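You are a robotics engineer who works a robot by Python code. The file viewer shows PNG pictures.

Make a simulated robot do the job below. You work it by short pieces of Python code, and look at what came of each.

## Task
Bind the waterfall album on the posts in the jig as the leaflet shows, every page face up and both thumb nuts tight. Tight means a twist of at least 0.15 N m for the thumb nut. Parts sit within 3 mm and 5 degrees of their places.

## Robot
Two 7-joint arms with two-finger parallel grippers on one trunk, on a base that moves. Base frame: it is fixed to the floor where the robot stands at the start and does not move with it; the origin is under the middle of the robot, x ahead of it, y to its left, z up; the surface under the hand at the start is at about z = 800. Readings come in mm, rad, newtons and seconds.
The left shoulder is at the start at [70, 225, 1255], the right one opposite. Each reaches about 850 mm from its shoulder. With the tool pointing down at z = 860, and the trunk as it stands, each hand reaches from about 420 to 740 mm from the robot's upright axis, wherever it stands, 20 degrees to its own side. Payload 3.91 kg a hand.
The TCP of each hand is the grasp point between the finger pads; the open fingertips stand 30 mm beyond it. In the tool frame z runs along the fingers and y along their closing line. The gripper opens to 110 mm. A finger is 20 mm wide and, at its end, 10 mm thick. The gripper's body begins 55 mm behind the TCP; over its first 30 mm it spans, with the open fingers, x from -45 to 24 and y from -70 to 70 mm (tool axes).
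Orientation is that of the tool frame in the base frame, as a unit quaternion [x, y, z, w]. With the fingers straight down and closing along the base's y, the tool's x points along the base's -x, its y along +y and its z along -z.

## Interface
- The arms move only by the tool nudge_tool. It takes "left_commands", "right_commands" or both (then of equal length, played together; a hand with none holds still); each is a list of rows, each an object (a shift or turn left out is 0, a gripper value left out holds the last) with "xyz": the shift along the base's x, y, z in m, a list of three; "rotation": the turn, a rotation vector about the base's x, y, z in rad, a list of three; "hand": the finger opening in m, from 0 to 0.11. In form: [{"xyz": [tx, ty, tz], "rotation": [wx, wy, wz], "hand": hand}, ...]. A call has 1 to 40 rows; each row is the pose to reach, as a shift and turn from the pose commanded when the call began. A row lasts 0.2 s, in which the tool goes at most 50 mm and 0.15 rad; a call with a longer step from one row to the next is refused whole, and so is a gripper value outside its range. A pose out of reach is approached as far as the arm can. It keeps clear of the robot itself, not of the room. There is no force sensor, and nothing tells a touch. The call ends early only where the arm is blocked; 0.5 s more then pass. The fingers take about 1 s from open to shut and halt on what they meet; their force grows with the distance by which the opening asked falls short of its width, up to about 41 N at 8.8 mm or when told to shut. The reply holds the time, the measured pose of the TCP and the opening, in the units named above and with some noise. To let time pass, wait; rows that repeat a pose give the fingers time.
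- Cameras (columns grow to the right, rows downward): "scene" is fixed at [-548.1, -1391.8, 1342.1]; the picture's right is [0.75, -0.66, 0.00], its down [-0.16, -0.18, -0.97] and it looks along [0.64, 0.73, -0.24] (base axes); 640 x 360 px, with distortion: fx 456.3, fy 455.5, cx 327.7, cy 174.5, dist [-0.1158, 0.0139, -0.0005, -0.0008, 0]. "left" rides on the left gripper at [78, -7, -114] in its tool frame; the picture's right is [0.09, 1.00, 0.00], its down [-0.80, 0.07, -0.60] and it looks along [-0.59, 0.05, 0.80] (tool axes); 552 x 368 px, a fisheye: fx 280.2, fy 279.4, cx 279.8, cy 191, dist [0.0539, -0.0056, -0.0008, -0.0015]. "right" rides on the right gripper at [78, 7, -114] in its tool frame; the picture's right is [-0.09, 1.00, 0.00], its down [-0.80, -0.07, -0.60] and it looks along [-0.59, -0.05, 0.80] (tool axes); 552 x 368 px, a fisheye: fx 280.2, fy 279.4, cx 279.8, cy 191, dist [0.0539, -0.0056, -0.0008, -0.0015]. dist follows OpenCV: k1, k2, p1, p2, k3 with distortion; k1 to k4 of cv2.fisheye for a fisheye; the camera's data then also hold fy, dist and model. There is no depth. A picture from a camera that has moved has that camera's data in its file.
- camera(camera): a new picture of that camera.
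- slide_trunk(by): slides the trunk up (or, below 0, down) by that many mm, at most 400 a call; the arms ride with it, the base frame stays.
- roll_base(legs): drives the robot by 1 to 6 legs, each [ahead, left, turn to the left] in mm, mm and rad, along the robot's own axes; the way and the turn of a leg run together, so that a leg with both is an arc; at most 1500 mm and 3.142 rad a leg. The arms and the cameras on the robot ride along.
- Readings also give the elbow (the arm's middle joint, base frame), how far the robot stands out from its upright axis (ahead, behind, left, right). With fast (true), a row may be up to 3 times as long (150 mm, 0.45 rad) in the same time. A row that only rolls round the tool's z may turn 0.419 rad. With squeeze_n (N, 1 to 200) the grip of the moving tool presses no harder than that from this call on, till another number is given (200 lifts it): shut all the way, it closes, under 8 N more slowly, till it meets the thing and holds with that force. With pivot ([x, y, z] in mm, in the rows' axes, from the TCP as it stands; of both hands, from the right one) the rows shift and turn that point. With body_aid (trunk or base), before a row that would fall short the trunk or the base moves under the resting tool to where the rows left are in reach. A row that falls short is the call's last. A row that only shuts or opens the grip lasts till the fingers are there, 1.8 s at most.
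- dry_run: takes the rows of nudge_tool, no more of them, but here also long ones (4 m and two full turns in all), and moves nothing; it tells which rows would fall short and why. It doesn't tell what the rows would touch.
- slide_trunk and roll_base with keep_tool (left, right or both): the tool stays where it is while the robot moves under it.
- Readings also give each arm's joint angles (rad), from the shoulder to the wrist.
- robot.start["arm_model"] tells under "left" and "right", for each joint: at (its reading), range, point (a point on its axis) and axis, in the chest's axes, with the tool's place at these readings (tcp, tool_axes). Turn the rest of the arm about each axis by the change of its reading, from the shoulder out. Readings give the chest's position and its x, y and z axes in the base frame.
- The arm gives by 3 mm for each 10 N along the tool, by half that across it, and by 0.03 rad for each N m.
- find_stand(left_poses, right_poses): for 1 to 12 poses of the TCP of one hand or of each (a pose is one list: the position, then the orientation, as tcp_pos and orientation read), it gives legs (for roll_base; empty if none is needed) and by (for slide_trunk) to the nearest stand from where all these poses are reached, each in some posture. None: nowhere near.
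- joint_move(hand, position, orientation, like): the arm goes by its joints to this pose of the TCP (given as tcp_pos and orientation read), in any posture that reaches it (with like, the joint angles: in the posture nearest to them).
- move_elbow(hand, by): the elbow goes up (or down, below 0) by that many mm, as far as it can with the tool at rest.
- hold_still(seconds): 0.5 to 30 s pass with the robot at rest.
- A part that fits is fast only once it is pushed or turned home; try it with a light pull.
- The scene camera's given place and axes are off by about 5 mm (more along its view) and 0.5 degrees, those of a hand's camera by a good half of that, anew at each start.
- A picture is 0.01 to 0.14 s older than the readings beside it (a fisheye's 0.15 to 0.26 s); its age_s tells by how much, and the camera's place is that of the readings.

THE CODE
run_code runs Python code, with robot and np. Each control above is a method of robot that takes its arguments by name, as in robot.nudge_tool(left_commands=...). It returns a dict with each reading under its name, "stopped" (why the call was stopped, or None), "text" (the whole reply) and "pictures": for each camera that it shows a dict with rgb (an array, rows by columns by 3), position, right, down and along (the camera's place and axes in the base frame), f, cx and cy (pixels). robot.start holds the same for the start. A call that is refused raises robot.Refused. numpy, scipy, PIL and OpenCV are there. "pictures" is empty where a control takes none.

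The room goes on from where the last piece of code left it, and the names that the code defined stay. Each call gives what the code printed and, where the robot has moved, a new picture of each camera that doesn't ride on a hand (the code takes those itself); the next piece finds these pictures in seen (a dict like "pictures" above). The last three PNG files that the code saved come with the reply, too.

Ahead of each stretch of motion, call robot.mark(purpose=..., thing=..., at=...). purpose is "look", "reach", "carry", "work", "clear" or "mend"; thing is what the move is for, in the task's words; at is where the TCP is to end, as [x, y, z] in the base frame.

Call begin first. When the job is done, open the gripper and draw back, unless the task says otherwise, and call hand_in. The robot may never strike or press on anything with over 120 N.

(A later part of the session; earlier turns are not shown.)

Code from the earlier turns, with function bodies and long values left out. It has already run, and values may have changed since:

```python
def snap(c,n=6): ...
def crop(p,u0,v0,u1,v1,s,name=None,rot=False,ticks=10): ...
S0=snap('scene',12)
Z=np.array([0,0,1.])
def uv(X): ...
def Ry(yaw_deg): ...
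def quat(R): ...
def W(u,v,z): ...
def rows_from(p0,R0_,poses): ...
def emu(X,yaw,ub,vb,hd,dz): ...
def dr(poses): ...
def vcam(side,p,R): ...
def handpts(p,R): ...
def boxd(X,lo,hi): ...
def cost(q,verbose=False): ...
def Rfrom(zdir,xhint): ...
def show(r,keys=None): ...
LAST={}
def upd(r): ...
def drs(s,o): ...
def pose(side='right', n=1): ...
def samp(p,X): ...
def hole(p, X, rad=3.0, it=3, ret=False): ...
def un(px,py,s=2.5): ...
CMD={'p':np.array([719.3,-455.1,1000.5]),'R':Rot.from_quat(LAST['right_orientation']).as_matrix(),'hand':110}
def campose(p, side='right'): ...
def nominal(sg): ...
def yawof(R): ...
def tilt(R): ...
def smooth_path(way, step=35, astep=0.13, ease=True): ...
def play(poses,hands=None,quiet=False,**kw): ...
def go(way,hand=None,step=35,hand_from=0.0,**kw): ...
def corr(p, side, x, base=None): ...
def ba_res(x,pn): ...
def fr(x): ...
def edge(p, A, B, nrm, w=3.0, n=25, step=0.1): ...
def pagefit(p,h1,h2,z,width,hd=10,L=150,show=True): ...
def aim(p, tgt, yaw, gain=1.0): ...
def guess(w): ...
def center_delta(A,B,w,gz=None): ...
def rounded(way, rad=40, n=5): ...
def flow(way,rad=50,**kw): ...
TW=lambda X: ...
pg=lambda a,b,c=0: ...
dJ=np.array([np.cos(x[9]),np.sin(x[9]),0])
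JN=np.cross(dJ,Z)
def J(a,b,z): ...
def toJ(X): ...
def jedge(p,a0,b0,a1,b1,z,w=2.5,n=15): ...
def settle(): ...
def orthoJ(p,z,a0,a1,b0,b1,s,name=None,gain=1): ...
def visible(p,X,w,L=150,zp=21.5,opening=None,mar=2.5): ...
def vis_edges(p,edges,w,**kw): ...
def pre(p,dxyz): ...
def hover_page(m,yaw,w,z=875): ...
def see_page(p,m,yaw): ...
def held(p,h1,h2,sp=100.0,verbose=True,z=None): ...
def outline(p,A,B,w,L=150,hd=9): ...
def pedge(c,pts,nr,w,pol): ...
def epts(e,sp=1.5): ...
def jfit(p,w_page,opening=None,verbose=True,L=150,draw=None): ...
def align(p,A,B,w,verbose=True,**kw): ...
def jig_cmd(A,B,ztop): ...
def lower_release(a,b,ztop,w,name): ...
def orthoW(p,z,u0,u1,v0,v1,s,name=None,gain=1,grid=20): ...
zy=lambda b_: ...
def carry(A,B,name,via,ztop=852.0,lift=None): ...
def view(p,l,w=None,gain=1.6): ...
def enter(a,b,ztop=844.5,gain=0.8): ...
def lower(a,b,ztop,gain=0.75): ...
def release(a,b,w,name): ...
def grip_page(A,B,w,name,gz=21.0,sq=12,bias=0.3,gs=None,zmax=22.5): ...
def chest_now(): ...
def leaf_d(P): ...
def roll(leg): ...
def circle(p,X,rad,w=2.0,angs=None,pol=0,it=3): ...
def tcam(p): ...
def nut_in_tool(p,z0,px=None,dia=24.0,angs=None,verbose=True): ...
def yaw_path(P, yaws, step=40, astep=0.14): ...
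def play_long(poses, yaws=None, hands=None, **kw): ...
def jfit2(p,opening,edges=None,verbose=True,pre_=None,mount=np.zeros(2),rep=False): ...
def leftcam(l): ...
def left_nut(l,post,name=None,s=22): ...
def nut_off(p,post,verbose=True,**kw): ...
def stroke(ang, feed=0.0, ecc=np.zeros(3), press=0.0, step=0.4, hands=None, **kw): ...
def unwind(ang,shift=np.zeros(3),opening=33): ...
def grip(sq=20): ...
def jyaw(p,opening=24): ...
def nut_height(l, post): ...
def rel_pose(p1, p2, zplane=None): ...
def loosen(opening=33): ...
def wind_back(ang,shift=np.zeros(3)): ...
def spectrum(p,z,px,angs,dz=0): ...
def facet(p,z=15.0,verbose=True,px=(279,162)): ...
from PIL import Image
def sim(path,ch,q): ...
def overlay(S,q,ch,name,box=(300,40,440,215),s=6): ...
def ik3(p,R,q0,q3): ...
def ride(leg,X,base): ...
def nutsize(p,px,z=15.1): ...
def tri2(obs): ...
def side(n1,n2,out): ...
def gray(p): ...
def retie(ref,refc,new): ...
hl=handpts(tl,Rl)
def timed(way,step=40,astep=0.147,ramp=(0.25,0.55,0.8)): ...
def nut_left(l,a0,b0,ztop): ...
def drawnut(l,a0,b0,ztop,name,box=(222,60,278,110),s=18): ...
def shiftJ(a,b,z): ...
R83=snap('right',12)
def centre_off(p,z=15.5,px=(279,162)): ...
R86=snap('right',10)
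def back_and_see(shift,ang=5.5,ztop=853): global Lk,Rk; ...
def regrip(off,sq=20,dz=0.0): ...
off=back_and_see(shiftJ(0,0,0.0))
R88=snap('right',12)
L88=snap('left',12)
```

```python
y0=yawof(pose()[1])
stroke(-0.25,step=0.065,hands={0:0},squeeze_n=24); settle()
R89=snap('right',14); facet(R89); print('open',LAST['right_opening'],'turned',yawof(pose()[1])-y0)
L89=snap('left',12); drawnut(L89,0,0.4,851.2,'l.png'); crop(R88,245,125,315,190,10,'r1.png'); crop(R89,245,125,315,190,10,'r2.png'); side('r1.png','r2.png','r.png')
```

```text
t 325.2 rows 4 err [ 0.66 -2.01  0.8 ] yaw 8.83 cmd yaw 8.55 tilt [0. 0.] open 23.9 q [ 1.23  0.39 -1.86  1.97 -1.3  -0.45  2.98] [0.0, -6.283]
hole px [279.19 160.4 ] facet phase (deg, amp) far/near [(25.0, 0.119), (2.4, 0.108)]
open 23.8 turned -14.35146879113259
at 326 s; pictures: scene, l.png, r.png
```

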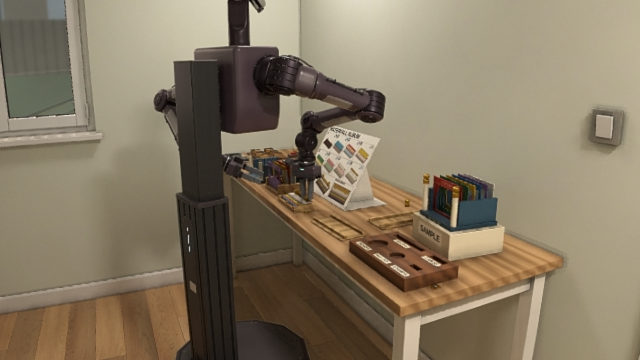

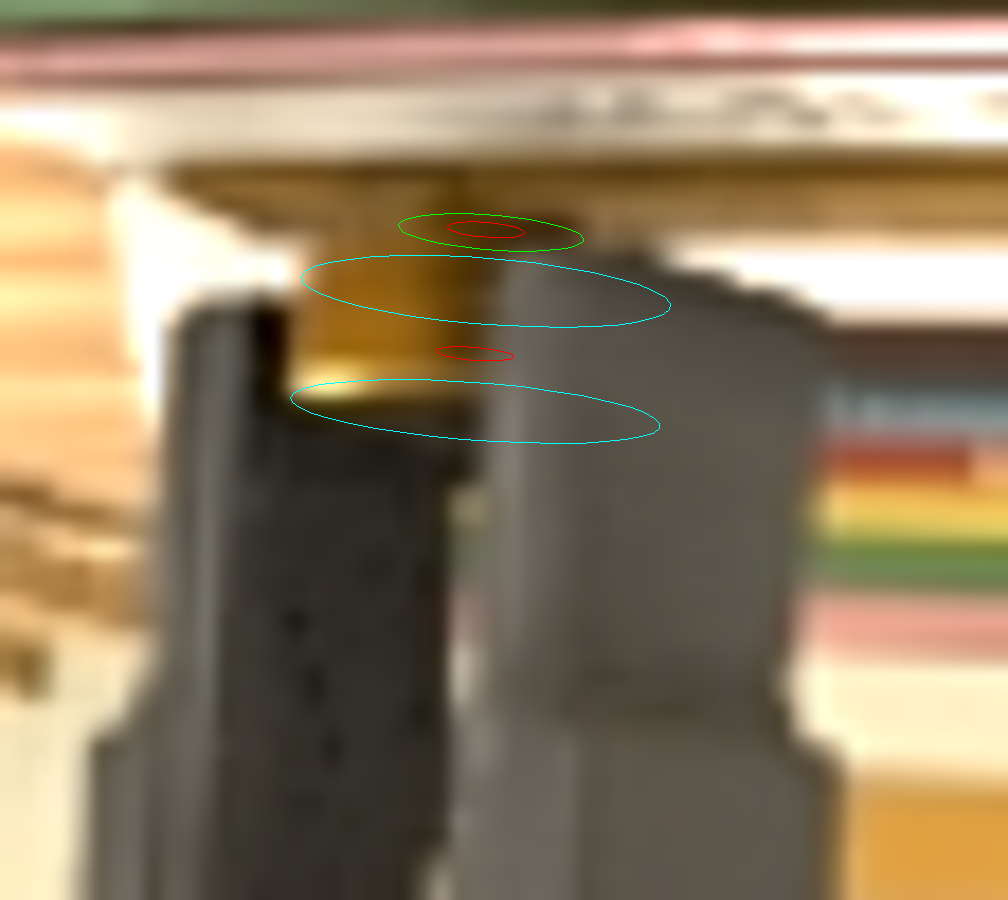

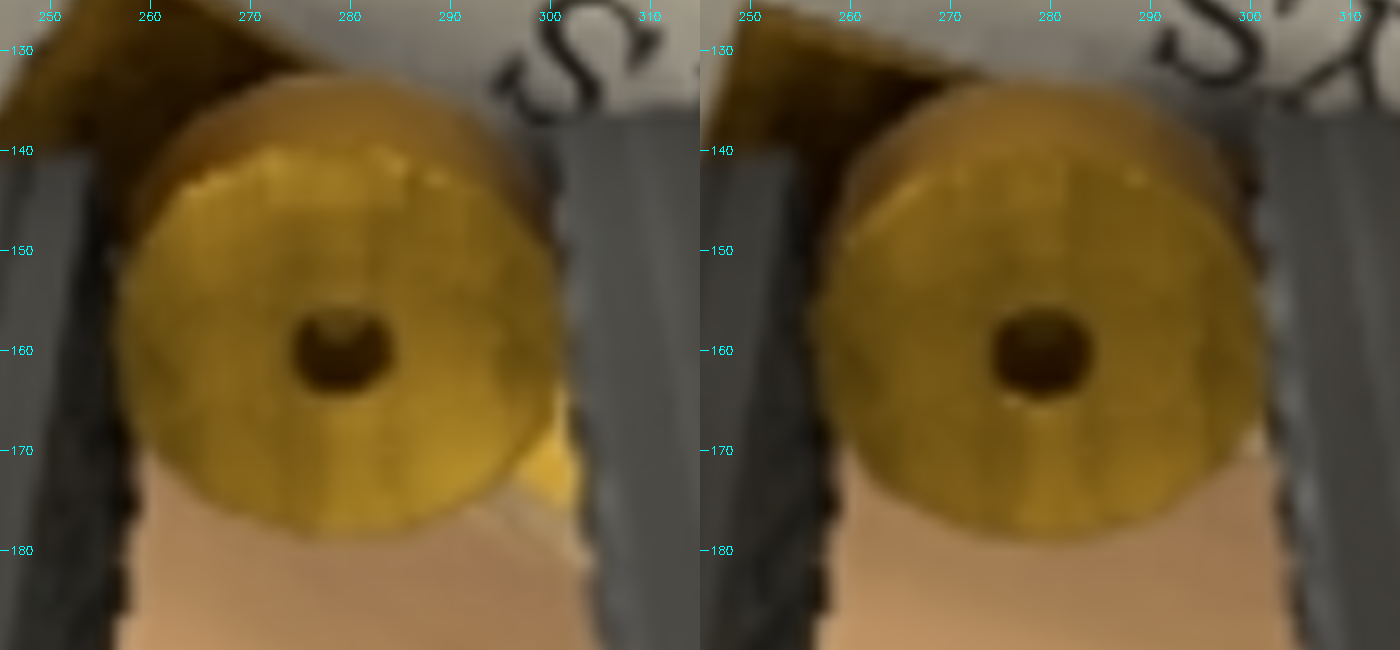

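```python
end=W(478,-15,975)
poses=smooth_path(rounded([(CMD['p'],CMD['R']),(CMD['p']+Z*50,Ry(22)),(end,Ry(35))],40),35)
print(min(leaf_d(handpts(*x)).min() for x in poses),min(np.linalg.norm(handpts(*x)[:,None]-hl[None],axis=-1).min() for x in poses))
txt=robot.dry_run(right_commands=rows_from(CMD['p'],CMD['R'],poses))['text']; print(txt)
if txt.startswith('every'):
    robot.mark(purpose='clear',thing='right thumb nut',at=end.round(1).tolist())
    play([(CMD['p'],CMD['R'])],hands=[42],quiet=True)
    play(poses,hands=[None,None,None]+[90]*(len(poses)-3)); settle()
    R90=snap('right',14); L90=snap('left',16)
    print(nut_height(L90,0),nut_height(L90,100))
    crop(L90,205,20,385,115,7,'l.png')
    Image.fromarray(np.clip(R90['rgb'],0,255).astype(np.uint8)).resize((1380,920),Image.LANCZOS).save('r.png')
```

```text
87.75806947360232 99.47634424517109
every row is in reach
t 328.3 tcp uv [479.7  -17.23 976.5 ] err [ 1.7  -2.23  1.5 ] yaw 35.02 tilt [-3. -2.] open 90.0 q [ 1.67  0.49 -1.96  2.4  -1.27 -0.19  2.82] chest 1307.6
{'white/bar': 835.7, 'nut top front': 851.0, 'diff': 15.3} {'white/bar': 836.0, 'nut top front': 851.0, 'diff': 15.0}
at 329 s; pictures: scene, l.png, r.png
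```

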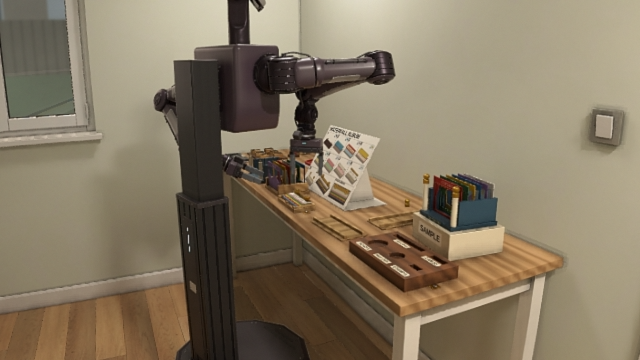

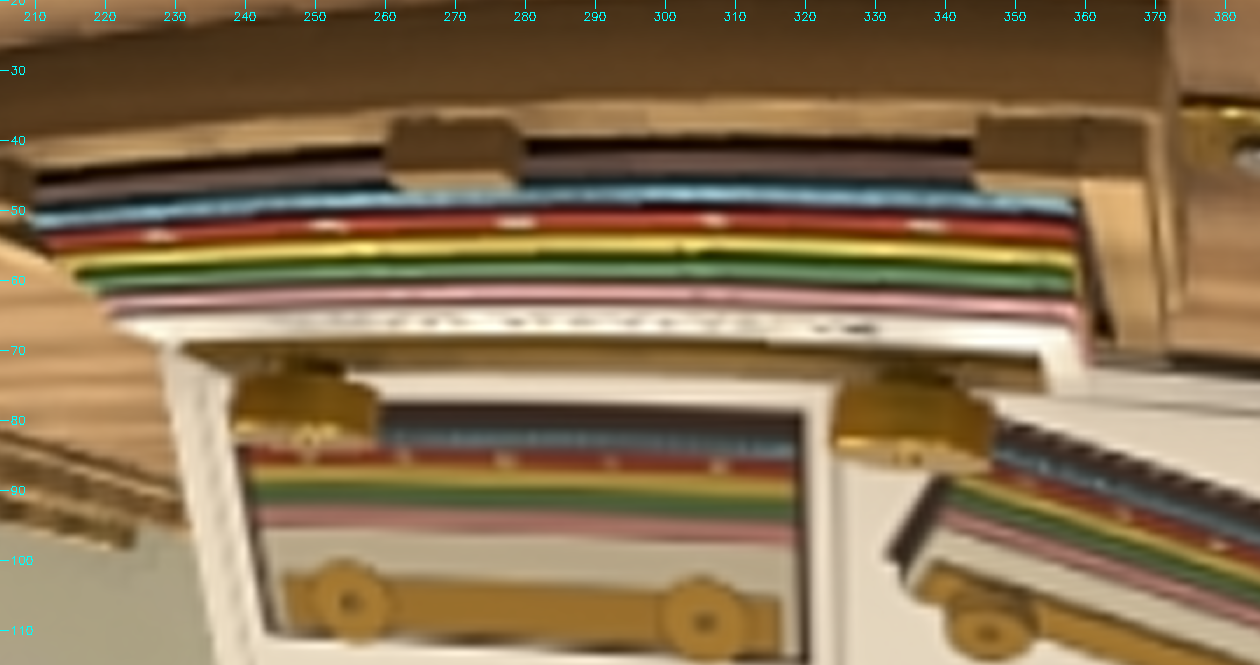

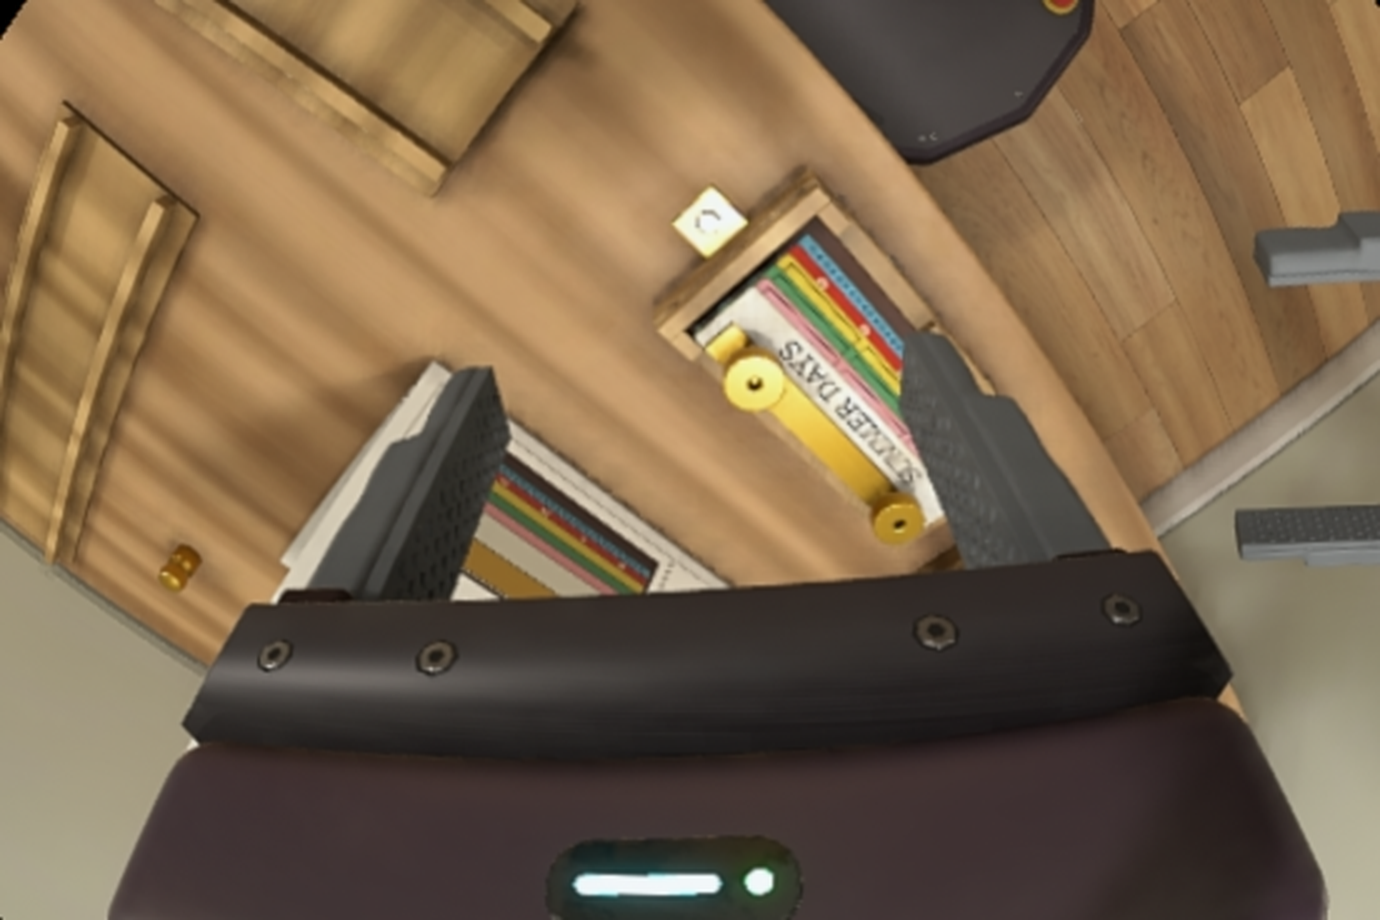

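```python
c90=jfit2(R90,90,pre_=np.array([1.0,-2.5,0]))
for b_ in (0,100):
    X,r_,e=circle(c90,J(0,b_,851),12,w=2.0); print('nut',b_,toJ(X),round(r_,2))
def orth(c,z,a=(-90,25),b=(-35,135),s=6):
    A,B=np.meshgrid(np.arange(a[1],a[0],-1/s),np.arange(b[1],b[0],-1/s),indexing='ij')
    P=J(0,0,z)+A[...,None]*JN+B[...,None]*dJ; return Image.fromarray(np.clip(samp(c,P),0,255).astype(np.uint8))
orth(c90,837).save('a.png')
S9=snap('scene',12)
def big(p): return Image.fromarray(np.clip(p['rgb'],0,255).astype(np.uint8)).crop((210,110,570,310)).resize((1260,700),Image.LANCZOS)
C=Image.new('RGB',(1260,1400)); C.paste(big(S0),(0,0)); C.paste(big(S9),(0,700)); C.save('b.png')
Image.fromarray(np.clip(L90['rgb'],0,255).astype(np.uint8)[::-1,::-1]).resize((1380,920),Image.LANCZOS).save('c.png')
```

```text
jfit2 n 78 rms 0.085 adj [ 0.12 -0.05  0.25] [-0.01  0.23  0.42] tcp [-21.93 -52.87 976.61]
nut 0 [  0.03  -0.29 851.  ] 11.8
nut 100 [  0.9  100.22 851.  ] 12.37
at 329 s; pictures: a.png, b.png, c.png
```

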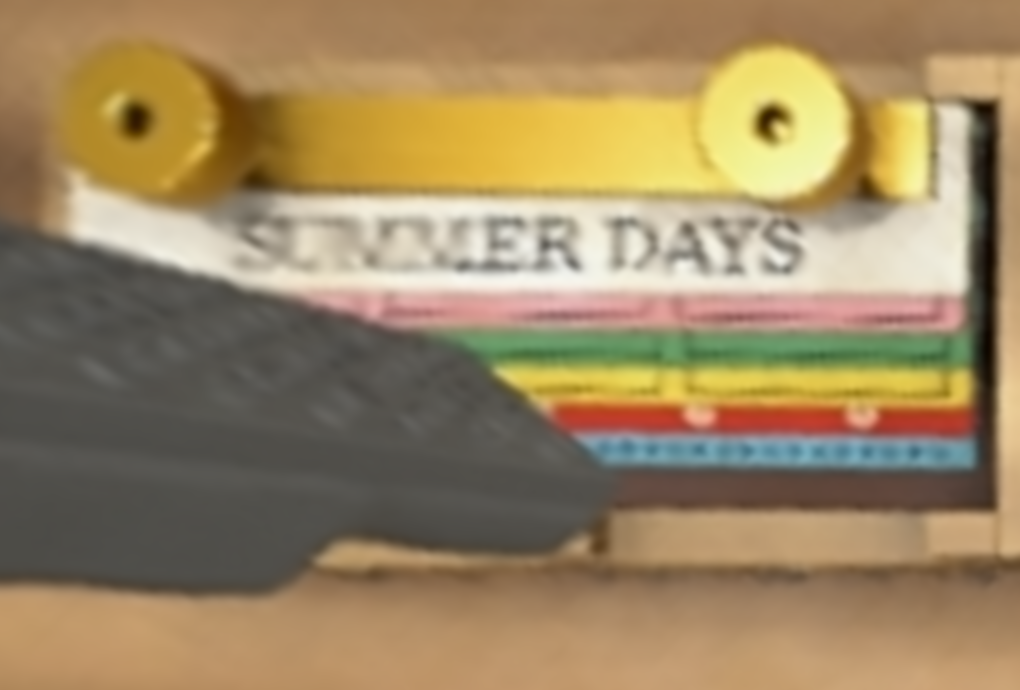

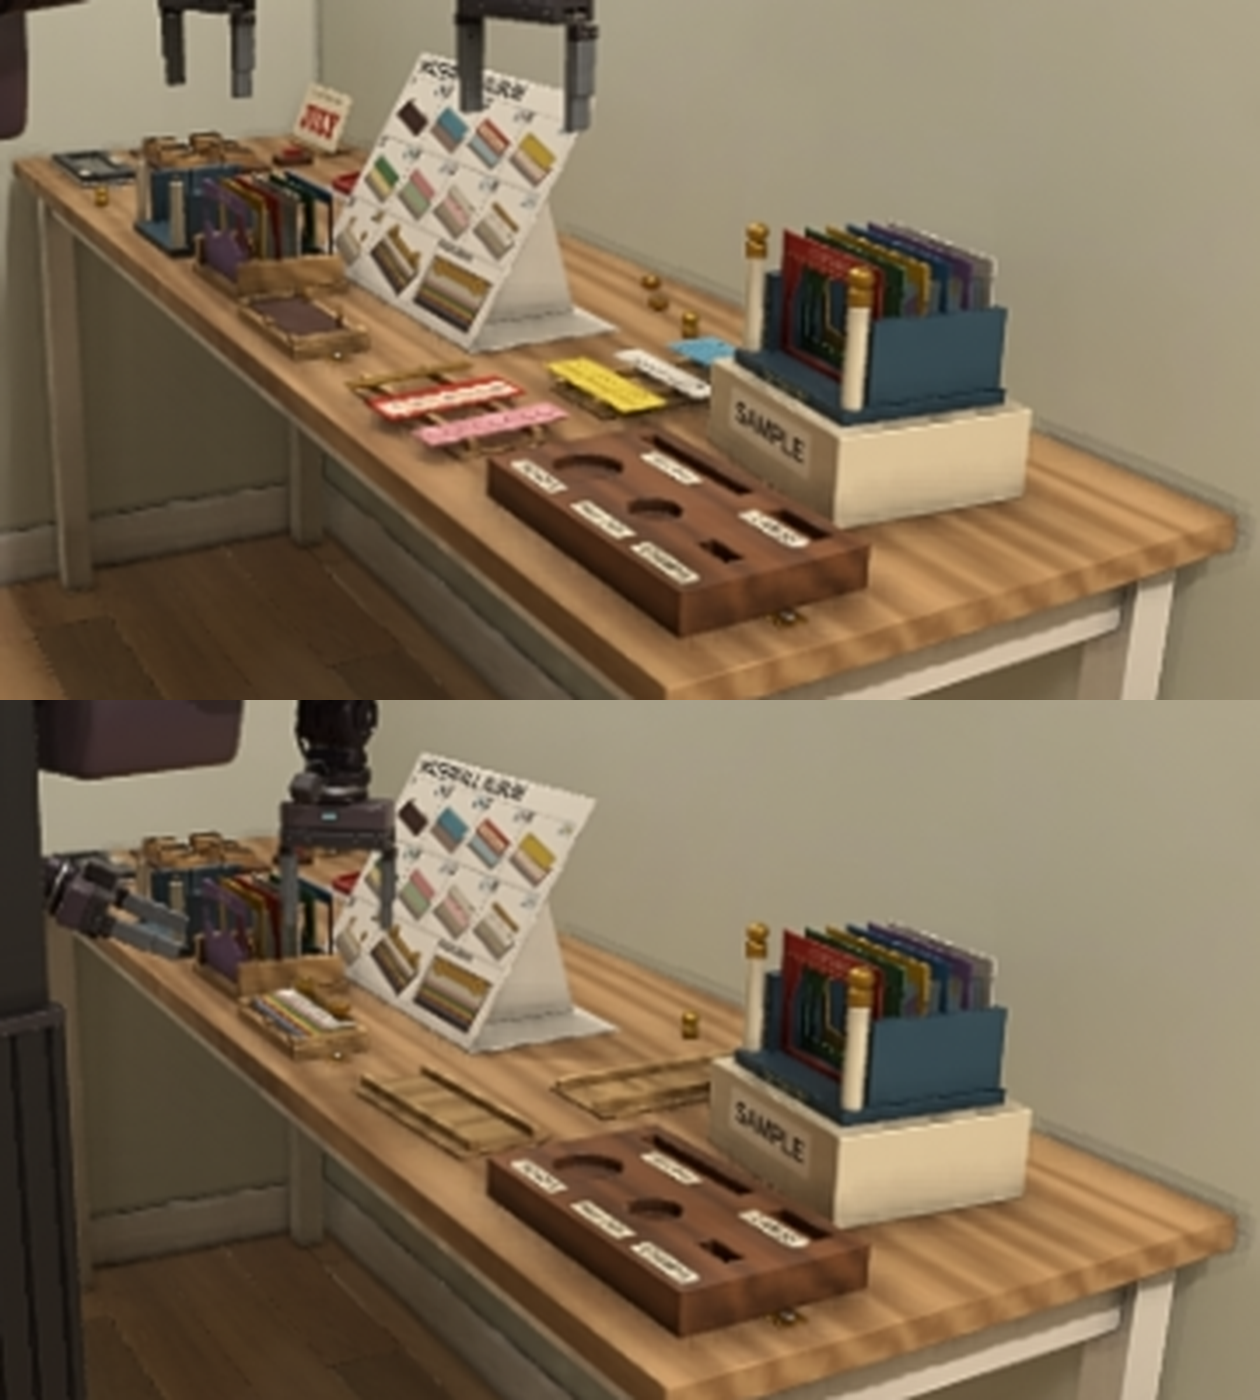

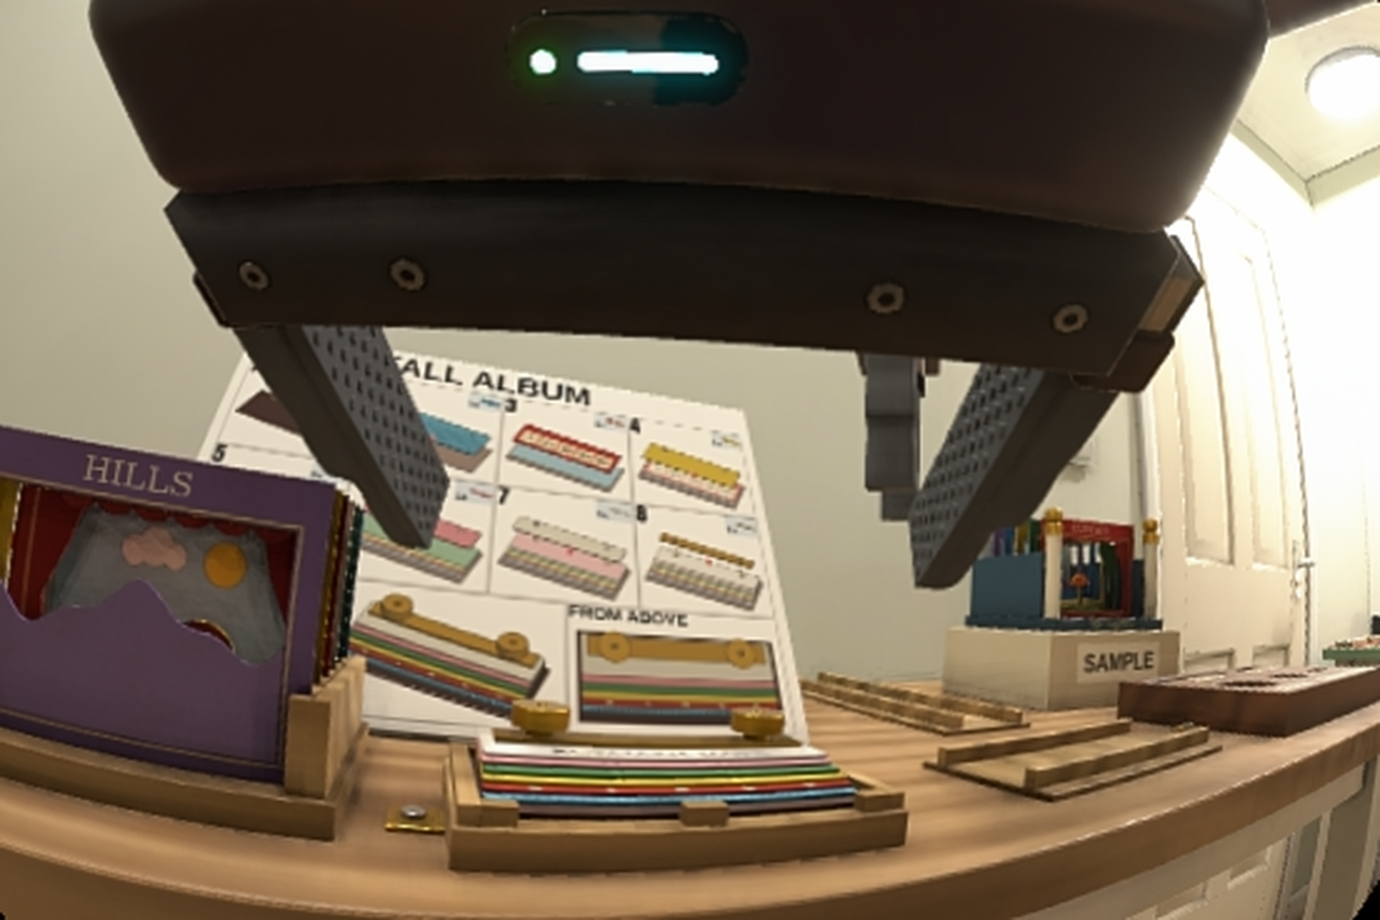

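Request:
hand_in()

```text
Handed in.
```

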